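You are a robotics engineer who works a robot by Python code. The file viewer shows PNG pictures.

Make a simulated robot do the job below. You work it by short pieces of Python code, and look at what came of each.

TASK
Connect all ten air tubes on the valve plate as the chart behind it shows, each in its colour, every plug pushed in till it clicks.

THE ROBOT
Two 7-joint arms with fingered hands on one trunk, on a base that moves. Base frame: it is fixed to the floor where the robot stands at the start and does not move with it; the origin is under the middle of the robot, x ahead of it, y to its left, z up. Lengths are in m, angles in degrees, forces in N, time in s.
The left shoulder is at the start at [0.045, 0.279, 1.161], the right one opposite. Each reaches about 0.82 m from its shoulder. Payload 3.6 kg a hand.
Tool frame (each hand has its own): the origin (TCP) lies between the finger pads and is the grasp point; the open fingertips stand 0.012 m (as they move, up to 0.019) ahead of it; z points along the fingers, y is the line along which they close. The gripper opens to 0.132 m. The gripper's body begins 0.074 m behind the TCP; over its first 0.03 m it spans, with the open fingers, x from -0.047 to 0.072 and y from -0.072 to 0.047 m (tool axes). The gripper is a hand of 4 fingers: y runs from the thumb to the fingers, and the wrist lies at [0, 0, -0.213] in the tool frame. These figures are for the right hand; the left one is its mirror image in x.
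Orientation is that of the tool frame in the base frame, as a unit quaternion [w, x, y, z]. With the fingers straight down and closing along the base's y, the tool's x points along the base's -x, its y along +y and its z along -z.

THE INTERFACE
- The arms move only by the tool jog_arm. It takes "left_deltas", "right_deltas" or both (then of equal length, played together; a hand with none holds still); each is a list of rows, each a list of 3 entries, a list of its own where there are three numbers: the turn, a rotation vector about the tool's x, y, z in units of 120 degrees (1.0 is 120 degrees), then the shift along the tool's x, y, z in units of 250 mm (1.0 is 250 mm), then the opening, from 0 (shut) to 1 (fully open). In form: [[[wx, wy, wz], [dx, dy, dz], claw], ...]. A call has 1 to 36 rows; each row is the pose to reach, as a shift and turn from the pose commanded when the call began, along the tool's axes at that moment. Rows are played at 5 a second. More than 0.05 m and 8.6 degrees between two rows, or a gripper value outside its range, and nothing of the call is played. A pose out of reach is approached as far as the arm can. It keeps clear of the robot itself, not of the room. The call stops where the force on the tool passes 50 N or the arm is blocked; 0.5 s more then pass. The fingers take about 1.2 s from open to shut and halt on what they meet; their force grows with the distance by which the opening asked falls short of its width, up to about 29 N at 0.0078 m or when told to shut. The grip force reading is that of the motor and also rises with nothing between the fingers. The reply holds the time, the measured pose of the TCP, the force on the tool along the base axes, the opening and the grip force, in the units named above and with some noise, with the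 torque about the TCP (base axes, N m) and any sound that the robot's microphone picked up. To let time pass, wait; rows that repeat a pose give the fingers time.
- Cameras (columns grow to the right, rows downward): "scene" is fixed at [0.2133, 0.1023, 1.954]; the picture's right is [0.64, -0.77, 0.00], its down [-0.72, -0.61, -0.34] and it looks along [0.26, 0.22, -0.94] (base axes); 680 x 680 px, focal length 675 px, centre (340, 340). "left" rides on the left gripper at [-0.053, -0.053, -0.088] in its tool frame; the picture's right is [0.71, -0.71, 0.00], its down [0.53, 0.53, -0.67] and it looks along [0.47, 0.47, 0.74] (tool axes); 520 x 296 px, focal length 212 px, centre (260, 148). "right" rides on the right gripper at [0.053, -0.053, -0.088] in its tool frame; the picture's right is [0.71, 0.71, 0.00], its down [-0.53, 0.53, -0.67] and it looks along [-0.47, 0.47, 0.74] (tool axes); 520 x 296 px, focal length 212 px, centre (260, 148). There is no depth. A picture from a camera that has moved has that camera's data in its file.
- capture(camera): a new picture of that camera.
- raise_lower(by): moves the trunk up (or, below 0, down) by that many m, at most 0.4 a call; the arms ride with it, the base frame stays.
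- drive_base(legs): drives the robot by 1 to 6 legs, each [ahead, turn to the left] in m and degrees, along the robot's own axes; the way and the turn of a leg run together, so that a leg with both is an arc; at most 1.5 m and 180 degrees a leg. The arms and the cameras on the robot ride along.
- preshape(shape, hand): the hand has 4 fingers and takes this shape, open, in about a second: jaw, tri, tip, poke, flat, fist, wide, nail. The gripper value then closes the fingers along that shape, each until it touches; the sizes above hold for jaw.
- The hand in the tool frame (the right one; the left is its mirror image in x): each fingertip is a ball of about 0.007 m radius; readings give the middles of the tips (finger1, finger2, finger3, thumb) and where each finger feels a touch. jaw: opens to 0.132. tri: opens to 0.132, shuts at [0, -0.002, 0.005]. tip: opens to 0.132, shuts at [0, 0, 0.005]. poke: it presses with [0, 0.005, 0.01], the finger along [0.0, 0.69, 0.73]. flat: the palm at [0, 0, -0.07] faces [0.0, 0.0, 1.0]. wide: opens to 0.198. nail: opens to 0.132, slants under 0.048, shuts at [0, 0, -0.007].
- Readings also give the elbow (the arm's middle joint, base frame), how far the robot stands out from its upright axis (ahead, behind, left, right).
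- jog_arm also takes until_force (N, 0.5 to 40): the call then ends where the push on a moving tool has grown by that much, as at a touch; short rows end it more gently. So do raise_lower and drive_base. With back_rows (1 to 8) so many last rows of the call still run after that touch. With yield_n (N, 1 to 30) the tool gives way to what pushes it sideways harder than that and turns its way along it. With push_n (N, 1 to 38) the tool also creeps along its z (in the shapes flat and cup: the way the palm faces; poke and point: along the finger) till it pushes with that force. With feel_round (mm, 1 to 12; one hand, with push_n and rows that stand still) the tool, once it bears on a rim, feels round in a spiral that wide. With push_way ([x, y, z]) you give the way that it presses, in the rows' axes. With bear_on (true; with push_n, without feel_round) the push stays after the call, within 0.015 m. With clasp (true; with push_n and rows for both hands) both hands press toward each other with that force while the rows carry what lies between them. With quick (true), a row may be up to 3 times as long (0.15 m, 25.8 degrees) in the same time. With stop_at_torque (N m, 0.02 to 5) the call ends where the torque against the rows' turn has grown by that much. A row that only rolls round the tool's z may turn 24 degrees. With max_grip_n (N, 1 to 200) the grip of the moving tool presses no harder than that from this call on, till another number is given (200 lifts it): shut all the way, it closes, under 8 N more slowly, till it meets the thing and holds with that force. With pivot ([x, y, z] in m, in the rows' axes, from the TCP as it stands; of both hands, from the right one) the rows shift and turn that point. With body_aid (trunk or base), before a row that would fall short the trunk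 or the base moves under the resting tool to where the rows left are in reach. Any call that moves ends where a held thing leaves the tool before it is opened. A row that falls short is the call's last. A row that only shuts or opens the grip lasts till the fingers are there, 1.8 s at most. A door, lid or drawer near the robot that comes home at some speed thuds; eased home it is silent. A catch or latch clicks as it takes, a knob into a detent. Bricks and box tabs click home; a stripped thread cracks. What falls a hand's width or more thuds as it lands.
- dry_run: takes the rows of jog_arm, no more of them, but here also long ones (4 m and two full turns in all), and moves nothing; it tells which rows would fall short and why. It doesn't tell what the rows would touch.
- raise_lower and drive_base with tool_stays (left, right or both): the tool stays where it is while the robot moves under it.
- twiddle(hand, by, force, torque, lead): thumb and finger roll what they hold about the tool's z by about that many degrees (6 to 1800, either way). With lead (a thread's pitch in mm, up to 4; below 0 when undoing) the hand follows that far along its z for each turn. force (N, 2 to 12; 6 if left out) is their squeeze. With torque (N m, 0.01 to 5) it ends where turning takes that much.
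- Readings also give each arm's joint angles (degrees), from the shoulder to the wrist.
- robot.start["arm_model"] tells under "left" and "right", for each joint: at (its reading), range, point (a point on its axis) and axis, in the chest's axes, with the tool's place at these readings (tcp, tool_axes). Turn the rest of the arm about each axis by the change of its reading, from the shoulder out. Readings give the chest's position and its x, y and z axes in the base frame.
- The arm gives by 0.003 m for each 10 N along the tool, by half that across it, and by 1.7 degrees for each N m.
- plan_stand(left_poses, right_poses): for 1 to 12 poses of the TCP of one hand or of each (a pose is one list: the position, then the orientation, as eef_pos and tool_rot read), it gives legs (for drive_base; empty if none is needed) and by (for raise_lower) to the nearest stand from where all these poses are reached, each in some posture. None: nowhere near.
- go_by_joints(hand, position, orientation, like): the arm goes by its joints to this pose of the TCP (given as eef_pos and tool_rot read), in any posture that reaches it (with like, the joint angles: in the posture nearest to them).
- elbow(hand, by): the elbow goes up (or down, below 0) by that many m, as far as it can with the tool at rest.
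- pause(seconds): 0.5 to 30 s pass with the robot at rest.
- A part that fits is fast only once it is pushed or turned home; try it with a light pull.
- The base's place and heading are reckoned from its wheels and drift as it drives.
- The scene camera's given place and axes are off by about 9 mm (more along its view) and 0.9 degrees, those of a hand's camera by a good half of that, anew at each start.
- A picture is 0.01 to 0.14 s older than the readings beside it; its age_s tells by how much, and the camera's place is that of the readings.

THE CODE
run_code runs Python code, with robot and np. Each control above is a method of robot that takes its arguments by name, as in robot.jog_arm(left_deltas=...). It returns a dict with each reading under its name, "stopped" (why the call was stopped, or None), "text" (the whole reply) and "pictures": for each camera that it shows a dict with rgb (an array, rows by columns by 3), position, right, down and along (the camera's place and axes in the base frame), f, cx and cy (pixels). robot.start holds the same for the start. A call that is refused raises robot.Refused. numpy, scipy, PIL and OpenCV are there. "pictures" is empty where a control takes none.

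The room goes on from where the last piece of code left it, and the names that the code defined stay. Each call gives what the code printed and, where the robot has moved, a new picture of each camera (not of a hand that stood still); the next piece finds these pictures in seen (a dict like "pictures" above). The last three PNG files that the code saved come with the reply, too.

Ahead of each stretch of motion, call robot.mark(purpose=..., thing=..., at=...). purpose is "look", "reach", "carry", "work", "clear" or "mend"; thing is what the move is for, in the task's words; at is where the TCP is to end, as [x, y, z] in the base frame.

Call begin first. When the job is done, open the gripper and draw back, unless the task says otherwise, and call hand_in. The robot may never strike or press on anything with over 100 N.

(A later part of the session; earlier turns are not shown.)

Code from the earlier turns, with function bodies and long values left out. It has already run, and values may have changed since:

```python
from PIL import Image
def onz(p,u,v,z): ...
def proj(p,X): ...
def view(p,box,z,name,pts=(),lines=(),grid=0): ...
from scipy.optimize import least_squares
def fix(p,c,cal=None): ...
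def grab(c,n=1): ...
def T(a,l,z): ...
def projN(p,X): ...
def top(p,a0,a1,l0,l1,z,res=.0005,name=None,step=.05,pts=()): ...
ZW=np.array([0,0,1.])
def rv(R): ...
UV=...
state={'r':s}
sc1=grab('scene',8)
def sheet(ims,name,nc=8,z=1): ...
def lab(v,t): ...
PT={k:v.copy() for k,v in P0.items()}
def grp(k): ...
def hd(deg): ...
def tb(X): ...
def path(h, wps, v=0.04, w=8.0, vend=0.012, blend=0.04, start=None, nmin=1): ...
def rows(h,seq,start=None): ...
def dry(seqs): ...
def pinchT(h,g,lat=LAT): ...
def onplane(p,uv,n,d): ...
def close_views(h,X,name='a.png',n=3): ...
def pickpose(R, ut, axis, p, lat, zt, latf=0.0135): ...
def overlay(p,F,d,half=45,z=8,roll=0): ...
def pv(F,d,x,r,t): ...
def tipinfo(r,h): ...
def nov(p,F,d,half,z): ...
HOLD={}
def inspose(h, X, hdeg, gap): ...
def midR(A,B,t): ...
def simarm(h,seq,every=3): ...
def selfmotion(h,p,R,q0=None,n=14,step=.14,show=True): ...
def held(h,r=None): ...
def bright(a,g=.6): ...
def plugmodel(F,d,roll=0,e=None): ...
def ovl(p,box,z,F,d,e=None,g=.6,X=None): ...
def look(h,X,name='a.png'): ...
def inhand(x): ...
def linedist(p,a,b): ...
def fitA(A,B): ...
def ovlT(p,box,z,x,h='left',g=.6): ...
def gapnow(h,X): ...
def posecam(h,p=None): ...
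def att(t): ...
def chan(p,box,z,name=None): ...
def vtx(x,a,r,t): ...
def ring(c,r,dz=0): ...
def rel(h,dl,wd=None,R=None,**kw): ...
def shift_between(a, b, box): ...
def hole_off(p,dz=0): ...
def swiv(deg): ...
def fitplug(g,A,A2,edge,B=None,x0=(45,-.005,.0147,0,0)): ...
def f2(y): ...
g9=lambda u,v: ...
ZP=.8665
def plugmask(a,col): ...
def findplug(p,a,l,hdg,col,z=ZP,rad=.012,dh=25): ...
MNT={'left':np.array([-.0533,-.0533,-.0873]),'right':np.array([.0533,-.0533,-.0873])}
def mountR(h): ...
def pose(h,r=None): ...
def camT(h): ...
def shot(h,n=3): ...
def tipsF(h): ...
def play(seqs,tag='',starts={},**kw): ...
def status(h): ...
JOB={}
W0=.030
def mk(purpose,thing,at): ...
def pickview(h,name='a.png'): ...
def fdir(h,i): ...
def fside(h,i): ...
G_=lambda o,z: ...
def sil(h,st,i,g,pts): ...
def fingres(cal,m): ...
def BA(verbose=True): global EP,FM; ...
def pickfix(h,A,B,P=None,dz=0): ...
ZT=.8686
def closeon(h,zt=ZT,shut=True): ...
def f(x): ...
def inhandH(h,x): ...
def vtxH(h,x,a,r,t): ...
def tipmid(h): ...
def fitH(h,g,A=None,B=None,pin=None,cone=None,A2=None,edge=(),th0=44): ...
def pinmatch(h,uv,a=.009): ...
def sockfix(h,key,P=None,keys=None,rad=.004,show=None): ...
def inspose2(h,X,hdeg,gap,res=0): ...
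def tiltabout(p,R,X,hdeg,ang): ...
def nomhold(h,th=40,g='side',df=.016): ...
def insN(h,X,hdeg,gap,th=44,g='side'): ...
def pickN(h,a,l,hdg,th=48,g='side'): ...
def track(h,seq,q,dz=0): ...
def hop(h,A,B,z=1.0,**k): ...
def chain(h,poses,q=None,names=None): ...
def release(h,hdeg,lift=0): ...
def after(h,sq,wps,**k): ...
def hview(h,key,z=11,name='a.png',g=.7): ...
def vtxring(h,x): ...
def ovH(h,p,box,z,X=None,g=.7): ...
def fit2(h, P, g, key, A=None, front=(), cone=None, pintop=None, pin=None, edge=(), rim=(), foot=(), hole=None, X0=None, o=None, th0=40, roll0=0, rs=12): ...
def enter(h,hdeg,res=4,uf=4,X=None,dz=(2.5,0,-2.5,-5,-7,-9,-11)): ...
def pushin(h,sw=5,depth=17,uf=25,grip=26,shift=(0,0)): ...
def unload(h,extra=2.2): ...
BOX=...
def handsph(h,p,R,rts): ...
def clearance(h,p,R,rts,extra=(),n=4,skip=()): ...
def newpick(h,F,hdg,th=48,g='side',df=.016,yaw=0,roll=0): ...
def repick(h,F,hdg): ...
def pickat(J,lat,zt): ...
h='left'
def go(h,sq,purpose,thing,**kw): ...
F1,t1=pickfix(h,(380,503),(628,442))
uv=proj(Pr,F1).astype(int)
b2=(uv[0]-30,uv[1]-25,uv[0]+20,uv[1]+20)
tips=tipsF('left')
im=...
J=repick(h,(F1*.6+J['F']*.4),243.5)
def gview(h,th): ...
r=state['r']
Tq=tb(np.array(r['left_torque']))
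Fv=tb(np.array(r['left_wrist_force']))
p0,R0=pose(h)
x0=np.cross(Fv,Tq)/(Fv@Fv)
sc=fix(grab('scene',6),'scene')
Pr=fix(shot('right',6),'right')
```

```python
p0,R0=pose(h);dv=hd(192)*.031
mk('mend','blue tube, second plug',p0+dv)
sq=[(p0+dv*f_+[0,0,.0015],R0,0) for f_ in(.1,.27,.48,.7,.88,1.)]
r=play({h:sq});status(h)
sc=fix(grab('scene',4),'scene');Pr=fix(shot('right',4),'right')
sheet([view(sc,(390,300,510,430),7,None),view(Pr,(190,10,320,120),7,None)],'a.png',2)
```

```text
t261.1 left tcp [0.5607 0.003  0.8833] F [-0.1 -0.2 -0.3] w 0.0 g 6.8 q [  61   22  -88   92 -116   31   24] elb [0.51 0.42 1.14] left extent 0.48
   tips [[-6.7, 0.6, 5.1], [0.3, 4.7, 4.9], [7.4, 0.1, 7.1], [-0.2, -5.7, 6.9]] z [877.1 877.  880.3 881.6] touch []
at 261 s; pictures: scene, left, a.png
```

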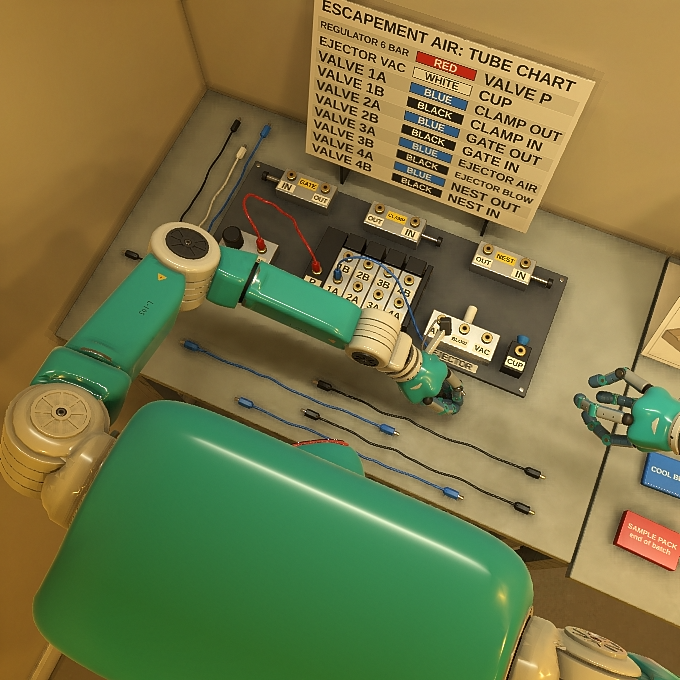

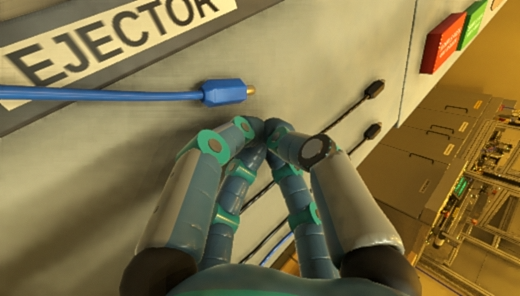

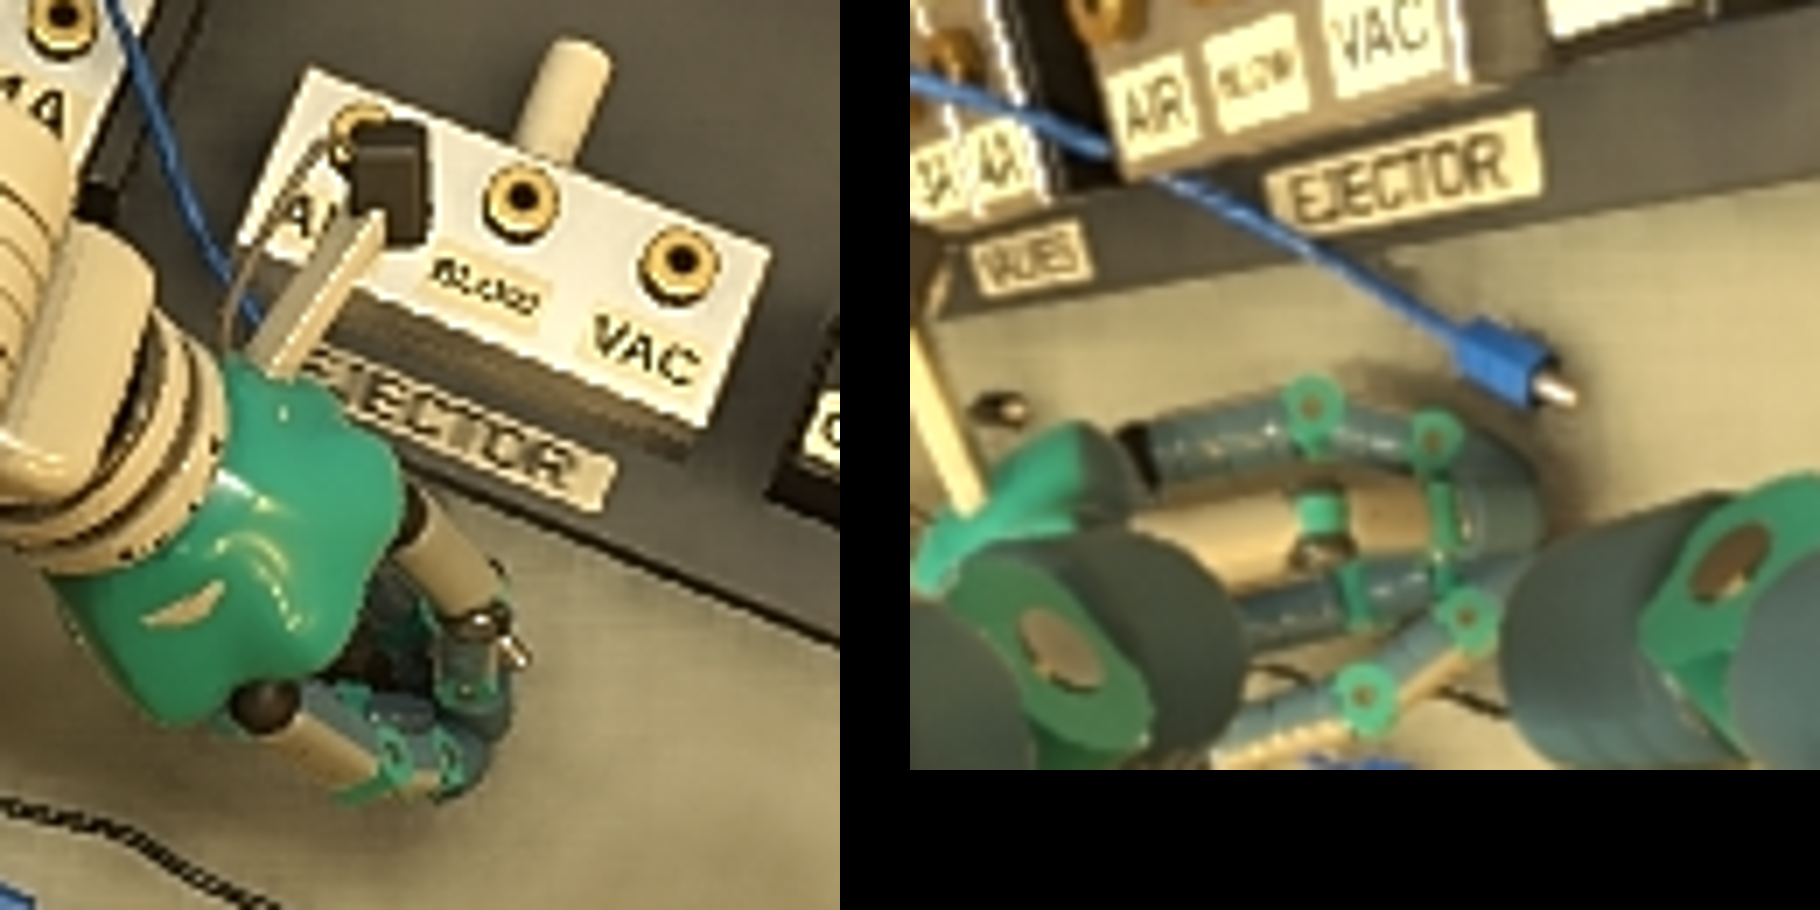

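```python
Pl=fix(shot('left',6),'left')
F,t,v=findplug(Pl,.587,.011,243,'blue');F_,t_,v_=findplug(Pr,.585,.011,243,'blue')
uv=proj(Pl,F-hd(t)*.008).astype(int);b2=(uv[0]-45,uv[1]-30,uv[0]+45,uv[1]+30)
J=newpick(h,F,t);J['P']=Pl;J['box']=b2
sheet([ovl(Pl,b2,10,F,hd(t),g=.7),ovl(Pl,b2,10,None,None,g=.7)],'a.png',2)
```

```text
plug face [ 0.5882 -0.0061  0.8665] heading 246.0 fit 0.95
plug face [ 0.5881 -0.0011  0.8665] heading 250.0 fit 0.76
at 261 s; pictures: a.png
```

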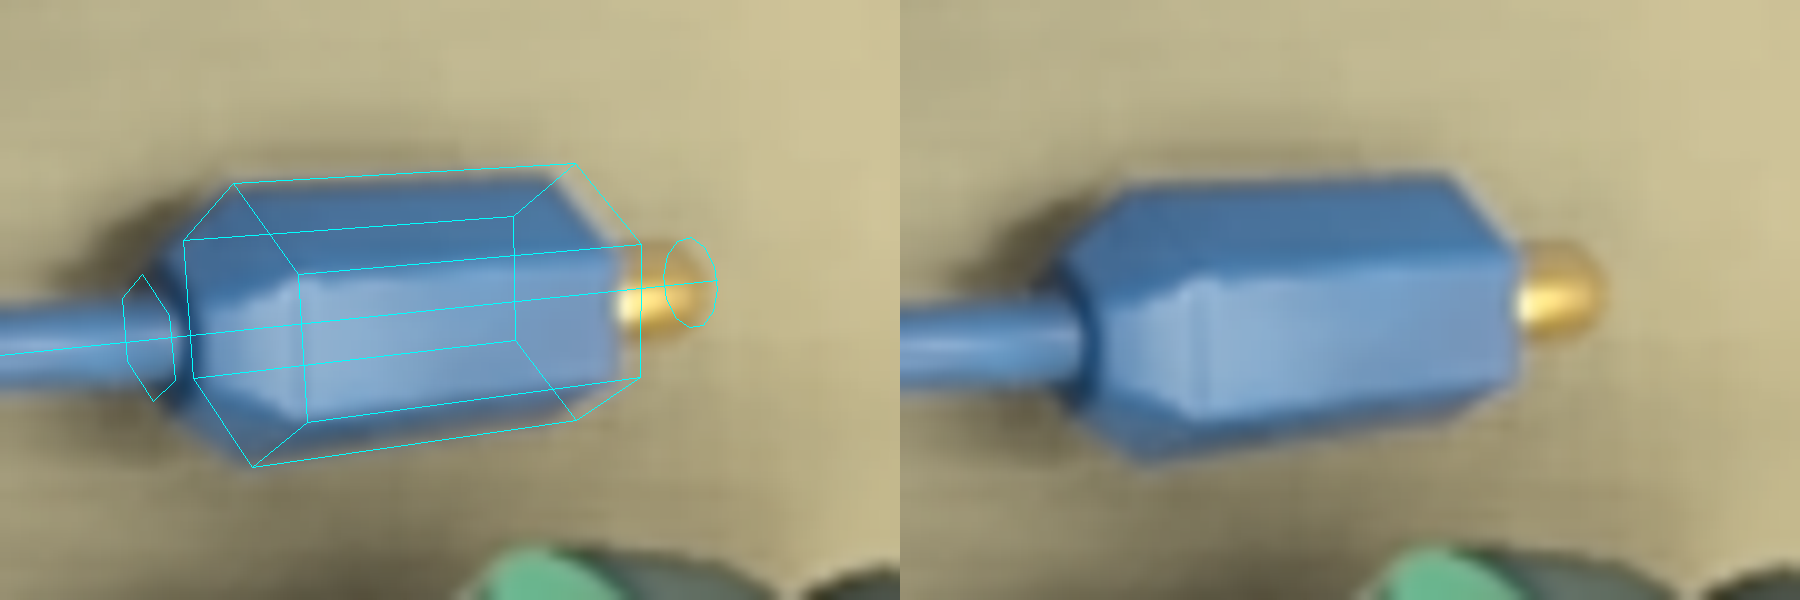

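```python
F=T(.5888,-.005,ZP);t=244
Ja=newpick(h,F,t,43,'side',.0135,14,4);pa=pickat(Ja,.0155,.8752)+hd(165)*.003;Ra=Ja['R']
F2=F+hd(168)*.022
Jb=newpick(h,F2,252,47,'side',.015,0,0);pb=pickat(Jb,.0155,.8712)+hd(165)*.0025;Rb=Jb['R']
for f_ in(0,.25,.5,.75,1):print(f_,clearance(h,pa+(pb-pa)*np.array([f_,f_,f_**1.5]),midR(Ra,Rb,f_),[.022]*4,n=3))
print(tb(pa),tb(pb))
```

```text
0 [('plate', 3.8, 'f1.1.0'), ('ejector', 5.4, 'f1.2.0'), ('table', 8.0, 'f2.0.0')]
0.25 [('plate', 3.9, 'f1.1.0'), ('table', 7.6, 'f2.0.0'), ('ejector', 9.6, 'f1.2.0')]
0.5 [('plate', 5.7, 'f1.1.0'), ('table', 6.7, 'f2.0.0'), ('ejector', 13.9, 'f1.2.0')]
0.75 [('table', 5.4, 'f2.1.0'), ('plate', 7.3, 'f1.1.5'), ('ejector', 18.2, 'f1.2.0')]
1 [('table', 3.8, 'f1.1.0'), ('plate', 8.1, 'f1.1.8'), ('ejector', 22.6, 'f1.2.0')]
[0.5897 0.0039 0.8905] [0.5683 0.0109 0.8859]
at 261 s; pictures: none, as the robot has not moved
```

```python
p0,R0=pose(h)
sq=[(p0+[0,0,.012],R0,.02),(p0+(pa-p0)*[.3,.3,0]+[0,0,.022],midR(R0,Ra,.4),W0),(p0+(pa-p0)*[.75,.75,0]+[0,0,.024],midR(R0,Ra,.8),W0),(pa+[0,0,.012],Ra,W0),(pa+[0,0,.004],Ra,W0),(pa,Ra,W0)]
sq+=[(pa+(pb-pa)*np.array([f_,f_,f_**1.5]),midR(Ra,Rb,f_),W0) for f_ in(.15,.4,.65,.87,1)]
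mk('mend','blue tube, second plug',pb)
r=play({h:sq},max_grip_n=7);status(h);pickview(h)
```

```text
t263.7 left tcp [0.569  0.0118 0.8864] F [ 0.7 -0.2 -0.1] w 0.0308 g 0.1 q [ 59  20 -81  79 -76  40 -15] elb [0.51 0.41 1.12] left extent 0.477
   tips [[-21.6, 0.3, 4.2], [0.1, 21.6, 5.4], [22.2, 0.0, 4.5], [0.2, -22.6, 5.8]] z [872.3 871.5 894.7 894.3] touch []
at 264 s; pictures: scene, left, a.png
```

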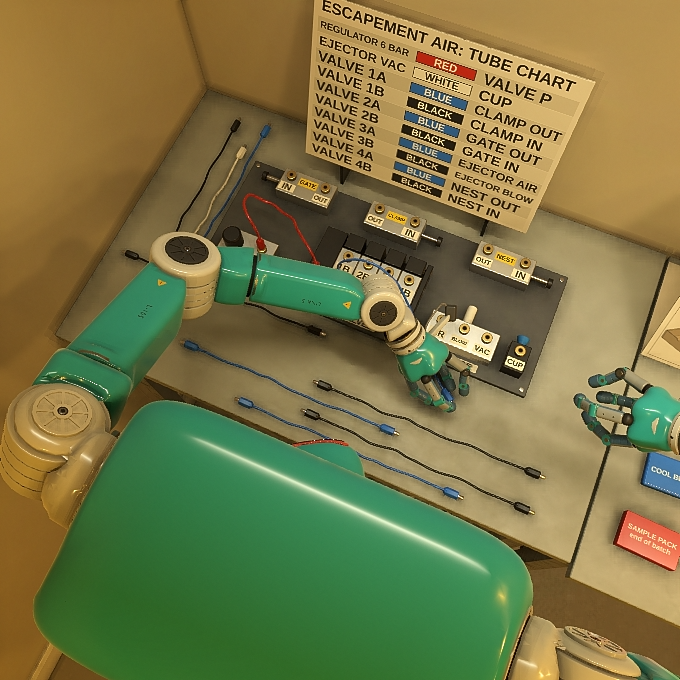

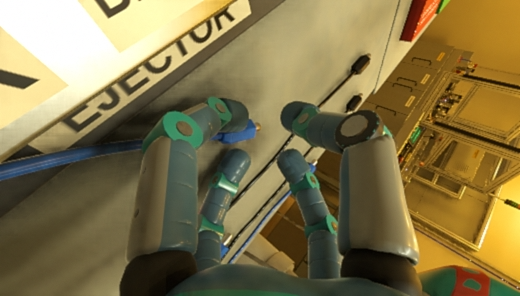

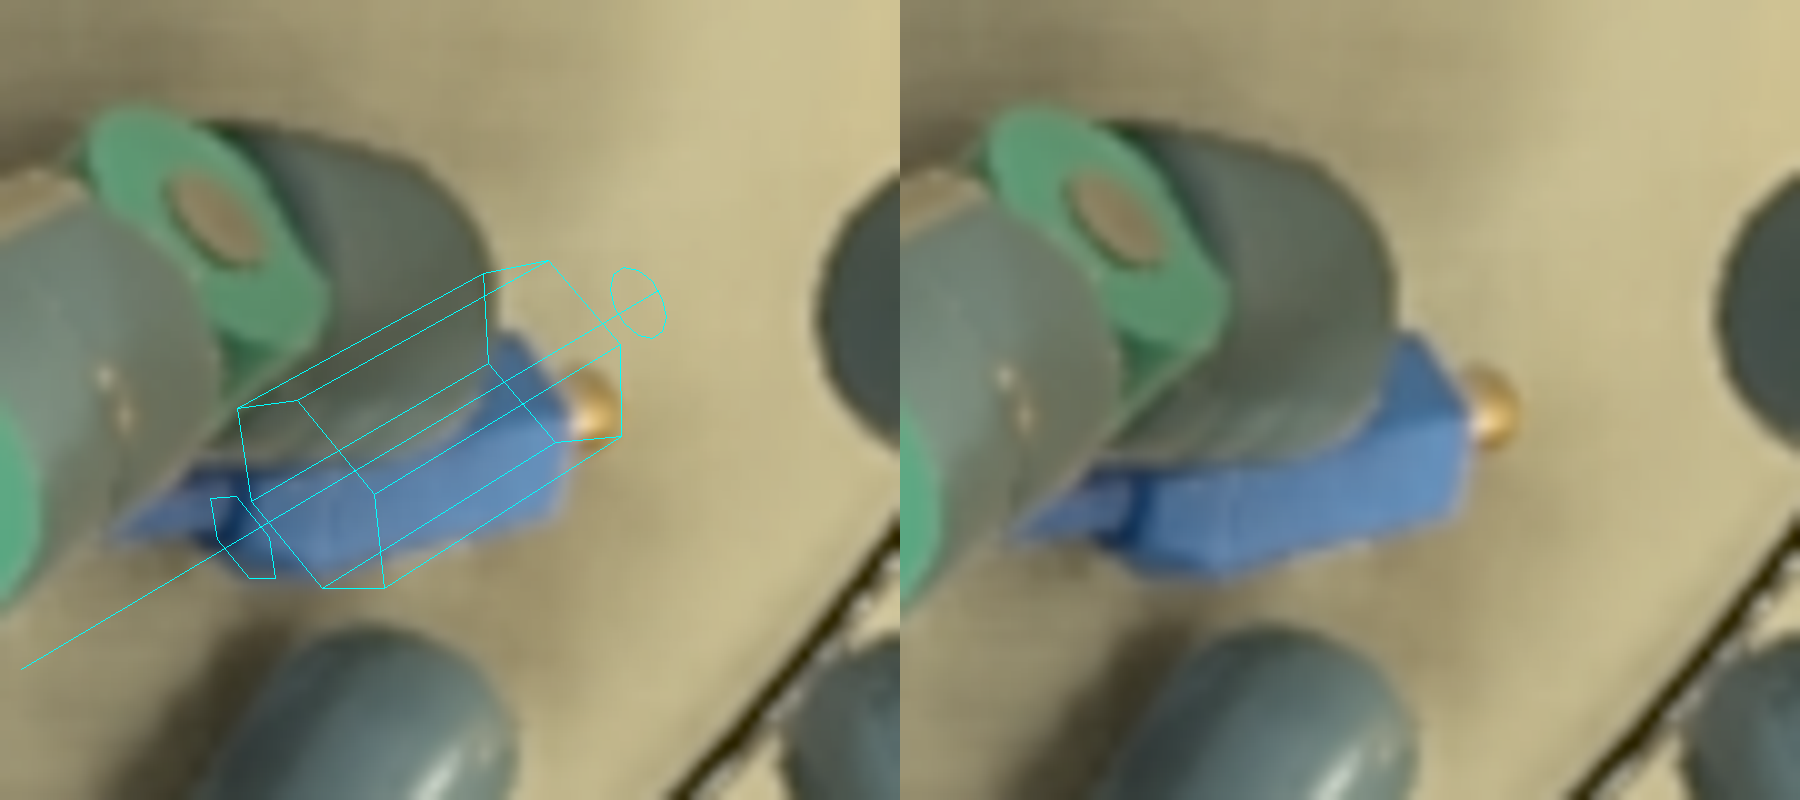

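```python
def pickfix(h,A,B,P=None,dz=0):
    J=JOB[h];P=P or J['P'];g=G_(J['box'][:2],10);sg=np.sign(np.cross(J['p'],ZW)@(J['F']-P['position']));t=60 if sg>0 else 120
    def f(x):
        F=J['F']+T(x[0],x[1],dz);d=hd(J['hdg']+x[2]);return np.r_[proj(P,pv(F,d,-.0195,.0069,t))-g(*A),proj(P,pv(F,d,0,.0069,t))-g(*B),x[2]/40]
    o=least_squares(f,[0,0,0],x_scale=[.001,.001,1]);v=T(o.x[0],o.x[1],0);print('axial %.1f far %.1f yaw %.1f'%(v@J['p']*1000,sg*v@np.cross(J['p'],ZW)*1000,o.x[2]),o.fun.round(1));return J['F']+v,J['hdg']+o.x[2]
F,t=pickfix(h,(325,570),(562,515));print(tb(F),t)
for th,yaw in[(47,0),(46,6),(45,10)]:
    J=newpick(h,F,t,th,'side',.0155,yaw,0);print(th,yaw,tb(pickat(J,.0155,.8684)),clearance(h,pickat(J,.0155,.8684),J['R'],[.022]*4,n=3))
```

```text
axial -4.4 far 3.2 yaw -20.2 [ 0.1  0.1 -0.2 -0.1 -0.5]
[0.5656 0.0047 0.8665] 231.8173401174788
47 0 [0.5728 0.014  0.8831] [('plate', -0.4, 'f1.1.5'), ('table', 1.0, 'f1.1.0'), ('ejector', 5.0, 'f1.2.5')]
46 6 [0.5731 0.0136 0.883 ] [('plate', 0.5, 'f1.1.5'), ('table', 1.2, 'f1.0.0'), ('ejector', 8.5, 'f1.2.5')]
45 10 [0.5732 0.0133 0.8829] [('table', 1.2, 'f1.0.0'), ('plate', 1.4, 'f1.1.5'), ('ejector', 11.2, 'f1.2.5')]
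at 264 s; pictures: none, as the robot has not moved
```

```python
J=newpick(h,F+hd(150)*.0015,t,46,'side',.0152,11,0);print(clearance(h,pickat(J,.0155,.8684),J['R'],[.022]*4,n=3))
def closeon(h,zt=.8684,pre=True):
    J=JOB[h];R=J['R'];p0,R0=pose(h);q=[]
    if np.degrees(np.linalg.norm(rv(R0.T@R)))>4:q=[((p0+pickat(J,.0155,zt+.001))/2,midR(R0,R,.5),W0)]
    q+=[(pickat(J,.0155,zt+.0005),R,W0),(pickat(J,.0155,zt),R,.025),(pickat(J,.0138,zt),R,.020),(pickat(J,.012,zt),R,.015),(pickat(J,.0106,zt),R,.015)]
    q+=[(q[-1][0],R,0)]*2
    return play({h:q},max_grip_n=7)
mk('reach','blue tube, second plug',pickat(J,.0106,ZT))
r=closeon(h);status(h);gview(h,46)
```

```text
[('table', 1.2, 'f1.0.0'), ('plate', 2.0, 'f1.1.5'), ('ejector', 12.9, 'f1.2.5')]
t271.1 left tcp [0.5728 0.0129 0.8802] F [-0.1  0.4  2.7] w 0.0203 g 7.1 q [ 59  16 -78  69 -71  51 -28] elb [0.51 0.39 1.12] left extent 0.458
   tips [[-14.2, 1.0, 4.1], [-0.3, 14.1, 4.6], [6.9, -0.4, 0.8], [0.2, -9.8, 1.7]] z [869.6 869.7 883.3 884. ] touch [[-12, 4, 7], [-4, 12, 9], None, None]
at 272 s; pictures: scene, left, a.png
```

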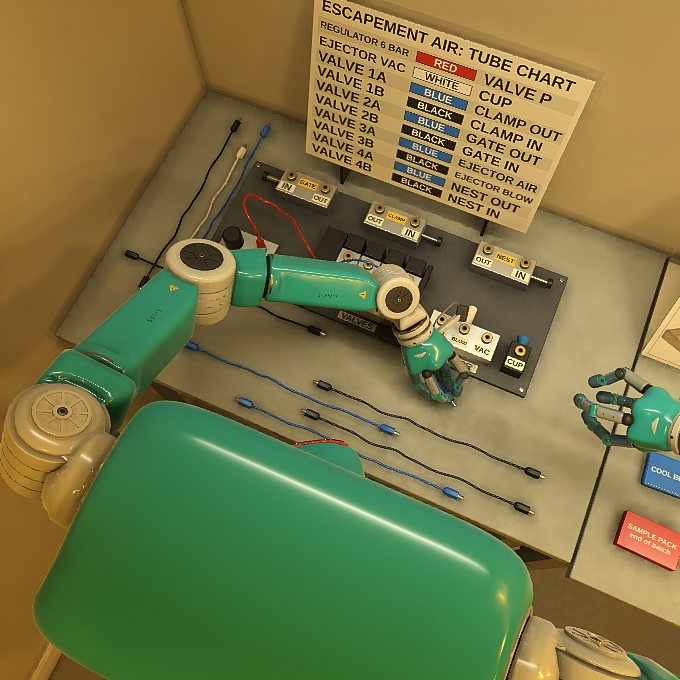

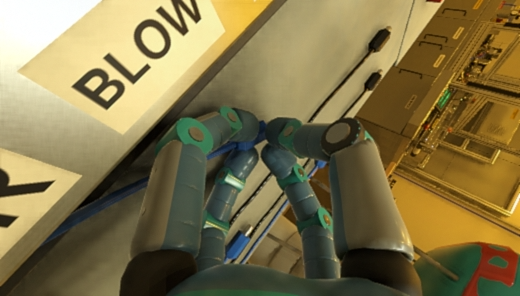

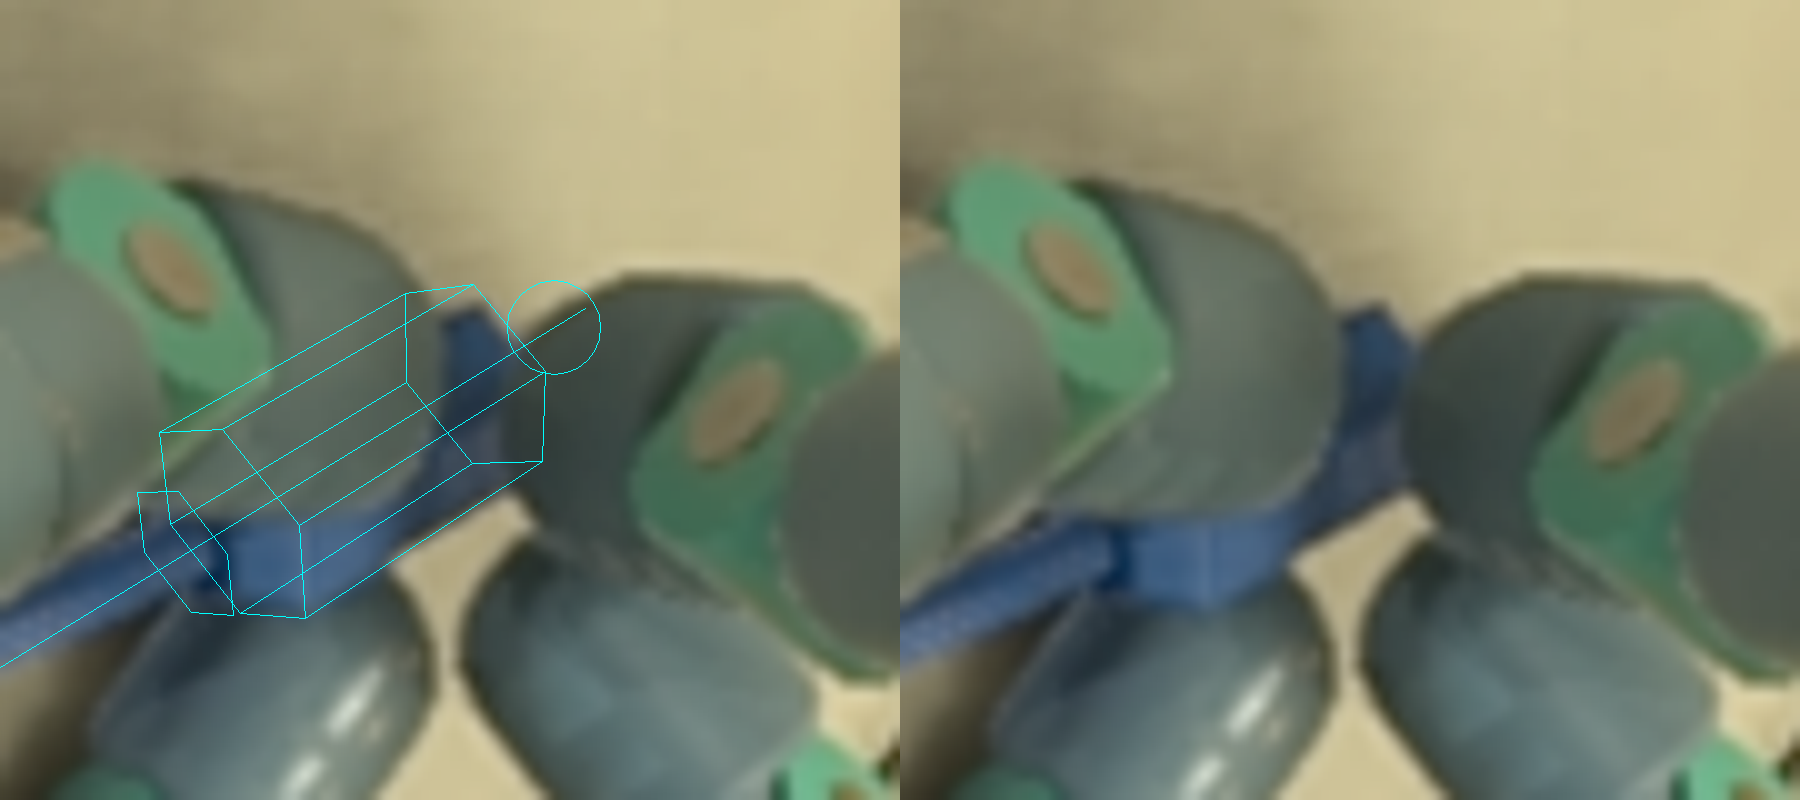

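```python
HOLD[h]=nomhold(h,38.5);HOLD[h]['x'][4]=0
p0,R0=pose(h);pI,RI=inspose2(h,PT['CO'],224,.009,4)
print(clearance(h,*inspose2(h,PT['CO'],224,-.0135,9),[.0135,.0135,.005,.005],skip=['CO']))
sq=[(p0+[0,0,.0005],R0,0)]+path(h,[(p0+[0,0,.03],R0,0),(T(.62,.06,.985),midR(R0,RI,.35),0),(T(.76,.17,1.0),midR(R0,RI,.85),0),(pI+[0,0,.025],RI,0),(pI,RI,0)])
JOB[h]['thing']='blue tube plug into CLAMP OUT'
r=go(h,sq,'carry','blue tube plug to CLAMP OUT',max_grip_n=17)
if r:X=hview(h,'CO')
```

```text
[('clamp', 3.7, 'f3.0.0'), ('CI', 10.6, 'f4.2.0'), ('valve', 13.3, 'f3.2.0'), ('chart', 24.0, 'f1.2.0')]
rows 18 err 0.0 margins [ 84.  32.  55.  45.  26.  27. 143.] elbow l 0.326 0.398
t278.4 left tcp [0.8289 0.2382 0.9359] F [-0.2 -0.9 -0.3] w 0.0193 g 17.5 q [  87    6 -117   48 -114   70  -14] elb [0.54 0.3  1.24] left extent 0.449
   tips [[-13.9, -0.1, 2.8], [-0.1, 13.0, 3.3], [2.6, -0.1, -2.4], [-1.0, -8.0, 0.9]] z [941.2 940.4 936.1 931.6] touch [[-12, 5, 8], [-4, 11, 8], None, None]
[('B2', 0.0, [-3.2, -2.4]), ('CO', 2.4, [-1.2, 1.6]), ('CI', 7.5, [-1.6, 0.0])]
offset [-1.4 -0.6  1.6] [ 0.9  0.3 -0.7 -0.5 -0.3 -0.3  1.6]
pin tip - hole (mm) [ 0.8 -1.1  6.7] tilt 4.1 face height 16.7
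at 280 s; pictures: scene, left, a.png
```

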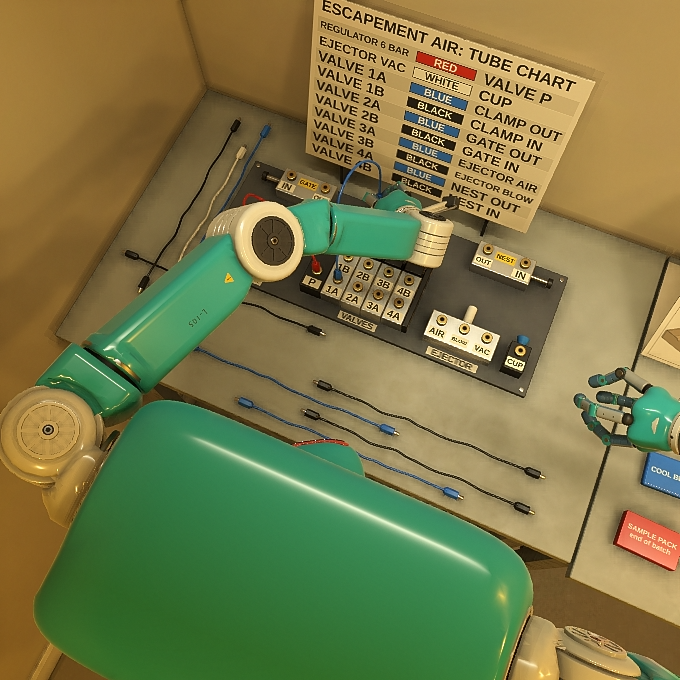

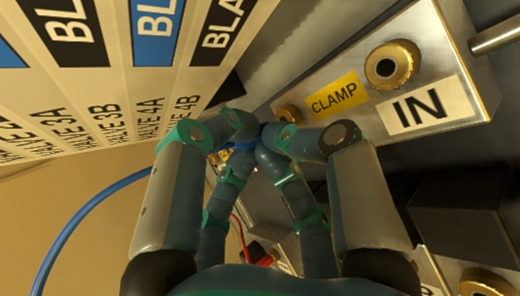

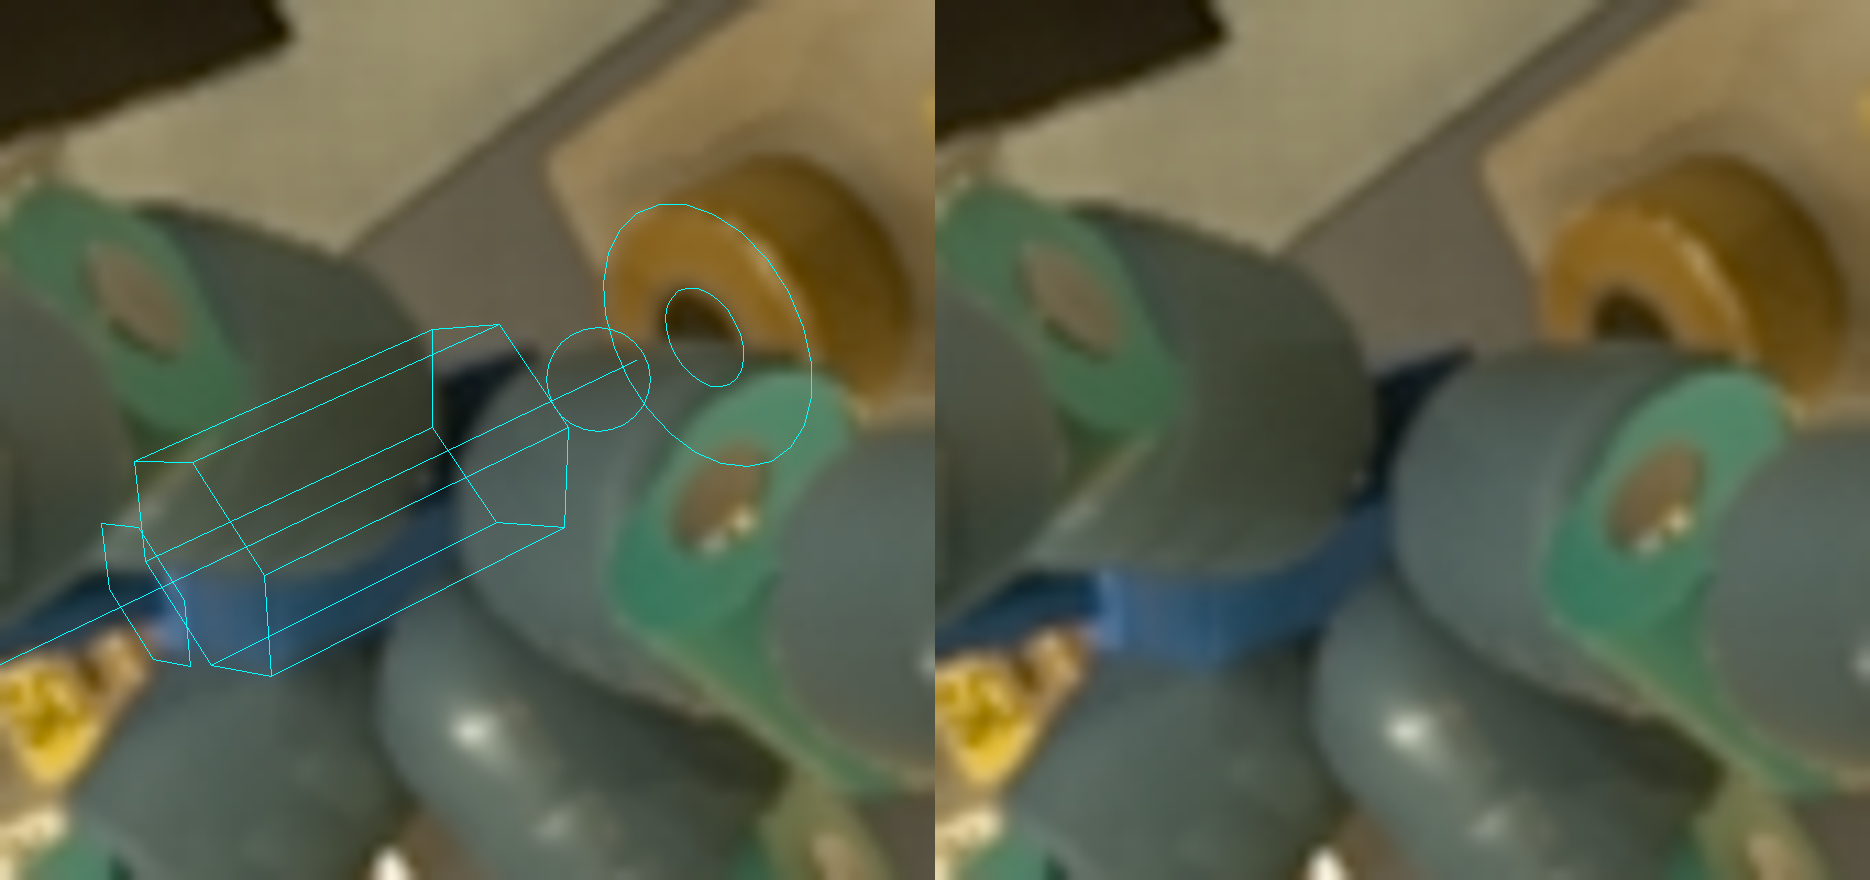

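```python
P=fix(shot(h,10),h);view(dict(rgb=bright(np.asarray(P['rgb']),.5)),(218,98,298,158),16,'a.png')
Pr=fix(shot('right',6),'right')
def boxlines(a0,a1,l0,l1,z):return [[T(a0,l0,z),T(a0,l1,z),T(a1,l1,z),T(a1,l0,z),T(a0,l0,z)]]
ims=[top(P_,.72,.81,.11,.22,z,.0003,step=.01) for z in(.8985,.91) for P_ in(P,fix(sc1,'scene'))]
sheet(ims,'b.png',4)
```

```text
at 285 s; pictures: a.png, b.png
```

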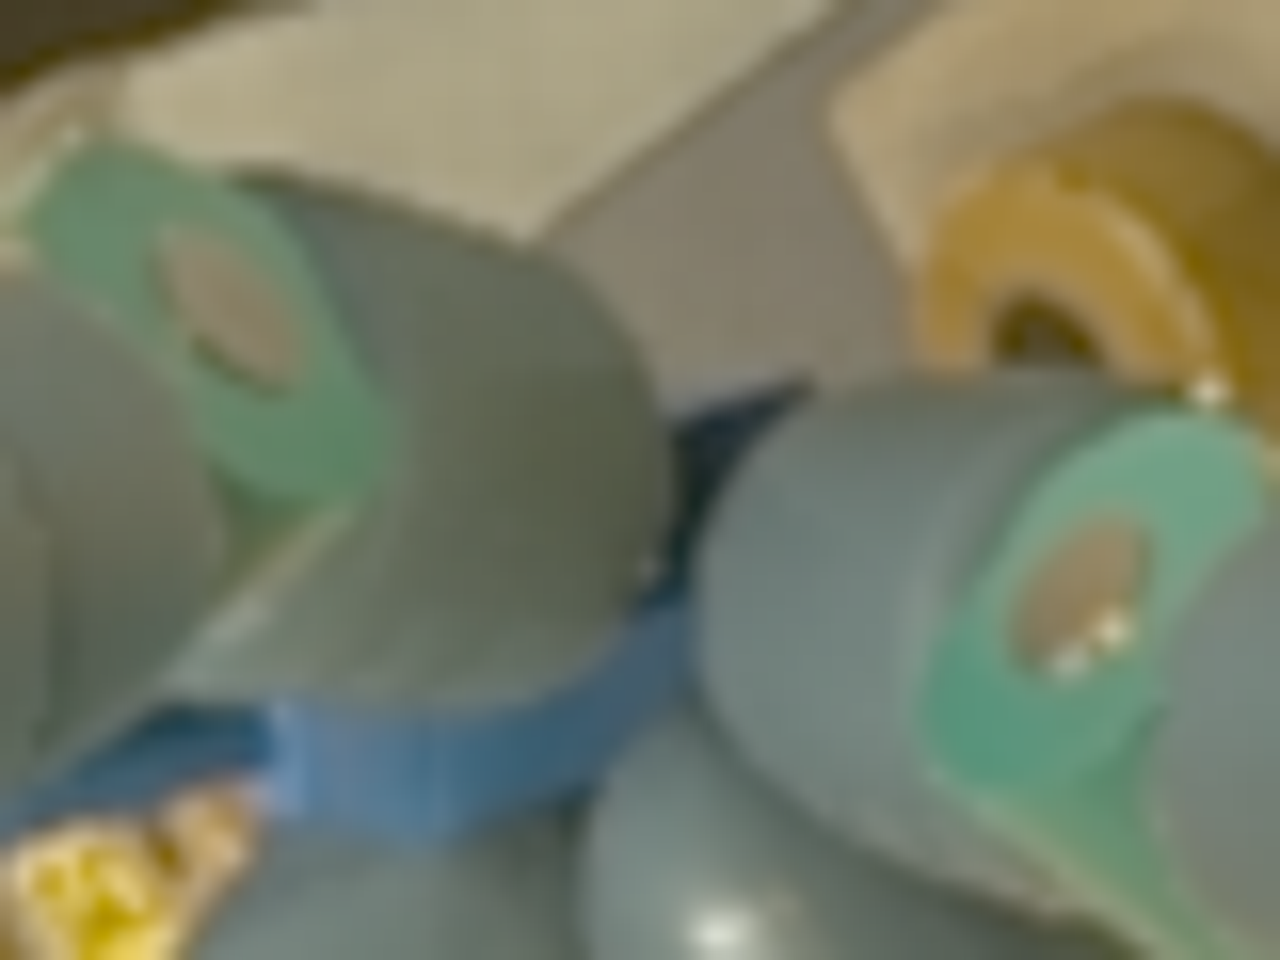

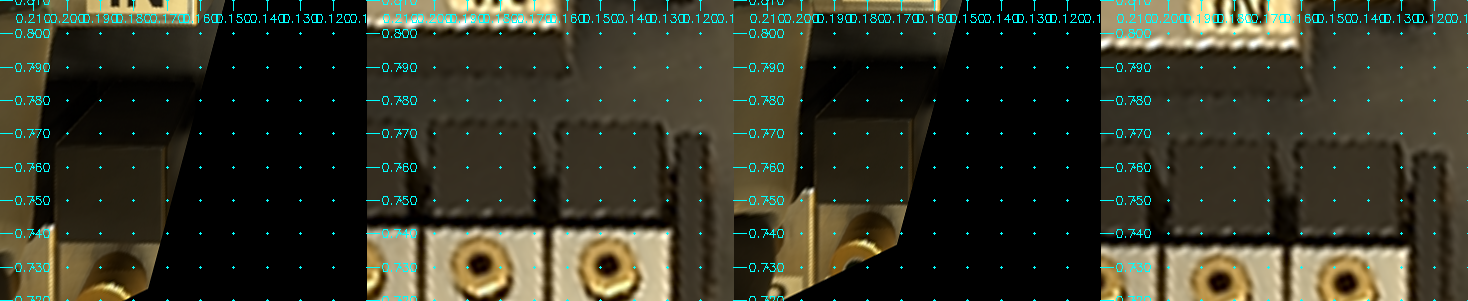

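```python
BOX['coil']=(.742,.772,.13,.28,.905);LH=.0195
def fit2(h,P,g,key,A=None,front=(),rear=(),cone=None,pintop=None,pin=None,edges=(),rim=(),foot=(),hole=None,X0=None,o=None,th0=37,roll0=0,rs=12):
    c=camT(h);um,zm,wm=tipmid(h);p0,R0=pose(h);Xn=PT[key] if X0 is None else X0;u=UV[h,HOLD[h].get('g','side')]
    def f(y):
        x=y[:6];X=Xn+y[6:9];e=[];F,d,n,fr=inhandH(h,x);m=um*u+zm*ZW
        if A:e+=list((proj(c,vtxH(h,x,-LH,.0069,60))-g(*A))/.5)
        for t,q in front:e+=list((proj(c,vtxH(h,x,0,.0069,t))-g(*q))/.8)
        for t,q in rear:e+=list((proj(c,vtxH(h,x,-LH,.0069,t))-g(*q))/.8)
        if cone:e+=list((proj(c,vtxH(h,x,-.0237,0,0))-g(*cone))/.7)
        b,z=projN(c,vtxH(h,x,.0075,0,0))
        if pin:e+=list((b-g(*pin))/.6)
        if pintop:e+=[(np.linalg.norm(b-g(*pintop))-.003*212/z)/.5,(b[0]-g(*pintop)[0])/2]
        for t,q in edges:e+=[linedist(g(*q),proj(c,vtxH(h,x,-LH,.0069,t)),proj(c,vtxH(h,x,0,.0069,t)))/.5]
        e+=[(np.linalg.norm((onz(P,*g(*q),X[2])-X)[:2])-.0085)/.0004 for q in rim]+[(np.linalg.norm((onz(P,*g(*q),X[2]-.0075)-X)[:2])-.0085)/.0005 for q in foot]
        if hole:e+=list((proj(P,X)-g(*hole))/.5)
        if o:e+=list((proj(o[0],p0+R0@vtxH(h,x,-.0237,0,0))-proj(o[0],X)-(o[2]-o[1]))/.5)
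        s_=[.003,.003,.001] if X0 is None else [.0003]*3
        return np.r_[e,(x[3]-wm)/.0007,(x[4]-roll0)/rs,x[5]/3,(x[0]-th0)/6,((m-F)@n-.004)/.0015,y[6:9]/s_]
    r_=least_squares(f,np.r_[HOLD[h]['x'][:4],roll0,0,0,0,0],x_scale=[1,.001,.001,.001,1,1,.001,.001,.001]);x=r_.x[:6];F,d,n,fr=inhandH(h,x);m=um*u+zm*ZW;X=Xn+r_.x[6:9]
    print('theta %.1f u %.1f z %.1f w %.1f (tips %.1f) roll %.1f yaw %.1f | pinch %.1f behind the face, %.1f over the axis'%(x[0],x[1]*1e3,x[2]*1e3,x[3]*1e3,wm*1e3,x[4],x[5],(F-m)@d*1e3,(m-F)@n*1e3),'socket',(tb(X-PT[key])*1e3).round(1),r_.fun.round(1))
    HOLD[h].update(F=F,d=d,x=x);JOB[h]['X']=X;gapnow(h,X);return X
def vtxring(h,x):
    ring=lambda a,r,n:[vtxH(h,x,a,r,t) for t in np.linspace(0,360,n+1)]
    L=[ring(0,.0069,6),ring(-LH,.0069,6),ring(-.0237,.0042,6)];L+=[[a,b] for a,b in zip(L[0][:6],L[1][:6])]+[[vtxH(h,x,.0105,0,0),vtxH(h,x,-.04,0,0)]];return L
g=G_((218,98),16);X0=JOB[h]['X']
X=fit2(h,P,g,'CO',A=(435,840),front=[(180,(808,383))],cone=(262,735),edges=[(60,(590,775)),(180,(675,425)),(120,(665,610))],X0=X0)
Image.fromarray(ovH(h,P,(218,98,298,158),16,X,.5)).save('a.png')
```

```text
theta 32.7 u 2.5 z 16.3 w 0.2 (tips -0.4) roll -1.8 yaw 1.0 | pinch 17.3 behind the face, 4.7 over the axis socket [-1.4 -0.6  1.6] [ 0.3  0.9  0.3 -1.2 -1.  -1.4  1.3 -1.2  0.5  0.9 -0.2  0.3 -0.7  0.5  0.   0.   0. ]
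pin tip - hole (mm) [-1.7 -2.9  6.3] tilt 9.9 face height 16.1
at 285 s; pictures: a.png
```

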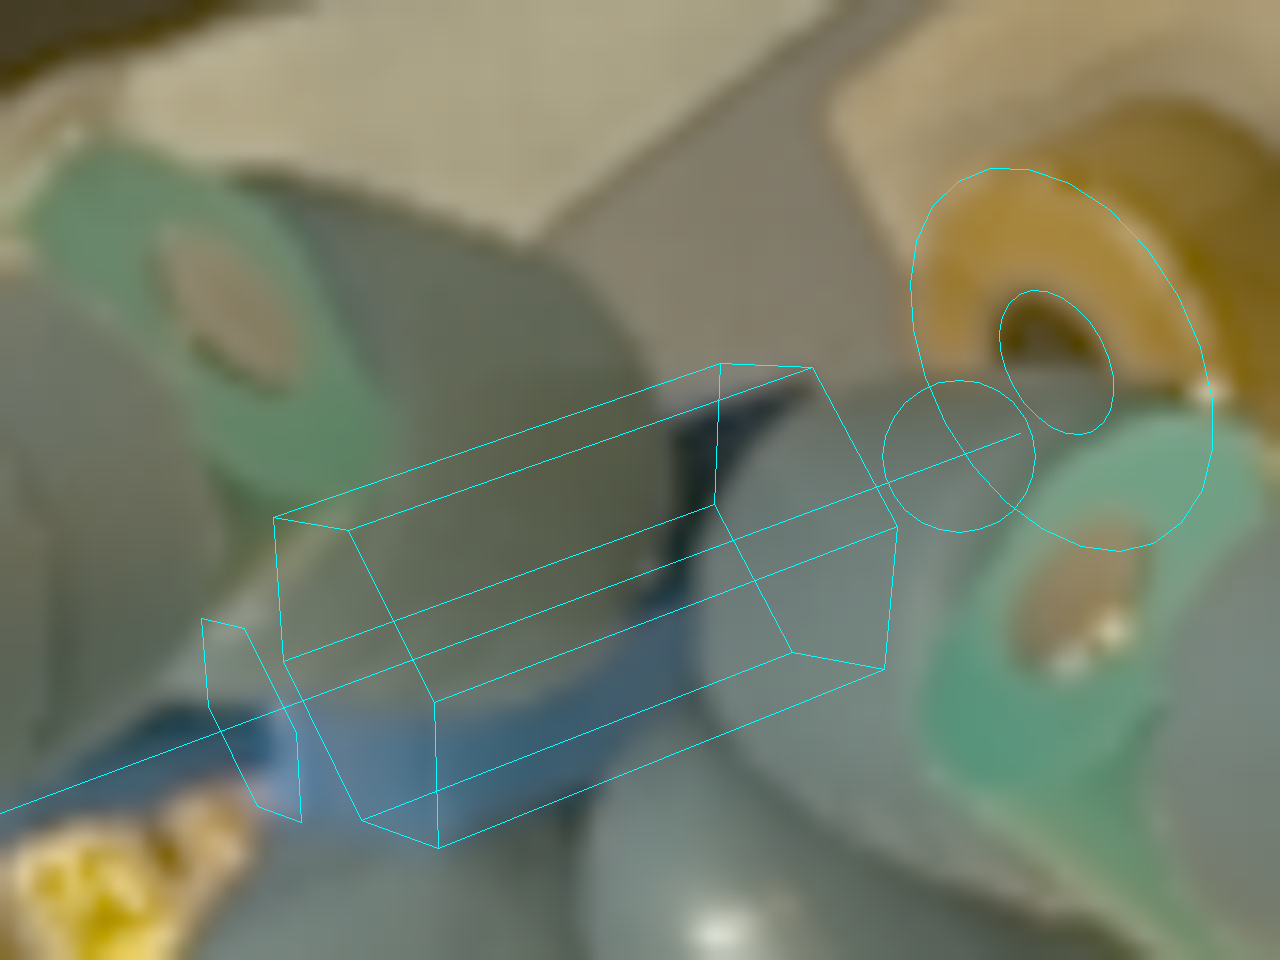

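```python
v=enter(h,224,7)
X=hview(h,'CO',g=.55)
```

```text
>> stopped in row 5 (left hand): the force on the tool changed by as much as was asked; the commanded pose now lies on the row's line, as far along as the tool got
t286.8 left tcp [0.8303 0.2414 0.9302] F [-0.8 -1.5  0.5] w 0.0193 g 17.0 q [  86    5 -119   46 -116   70  -12] elb [0.54 0.29 1.23] left extent 0.45
   tips [[-12.3, 0.4, 3.4], [0.3, 11.9, 3.4], [2.6, -0.1, -2.4], [0.1, -7.9, 0.8]] z [935.1 934.3 930.2 925.4] touch [[-12, 3, 8], [-5, 11, 8], None, None]
pin tip - hole (mm) [0.7 1.1 1.2] tilt 6.7 face height 11.1
[('B2', 1.6, [3.0, 2.6]), ('CO', 1.0, [-0.4, 3.4]), ('CI', 7.5, [-1.6, 1.6])]
offset [-1.6  1.6  0. ] [ 0.  -0.  -0.5  0.3  0. ]
pin tip - hole (mm) [ 0.9 -1.2  2.7] tilt 6.7 face height 12.7
at 288 s; pictures: scene, left, a.png
```

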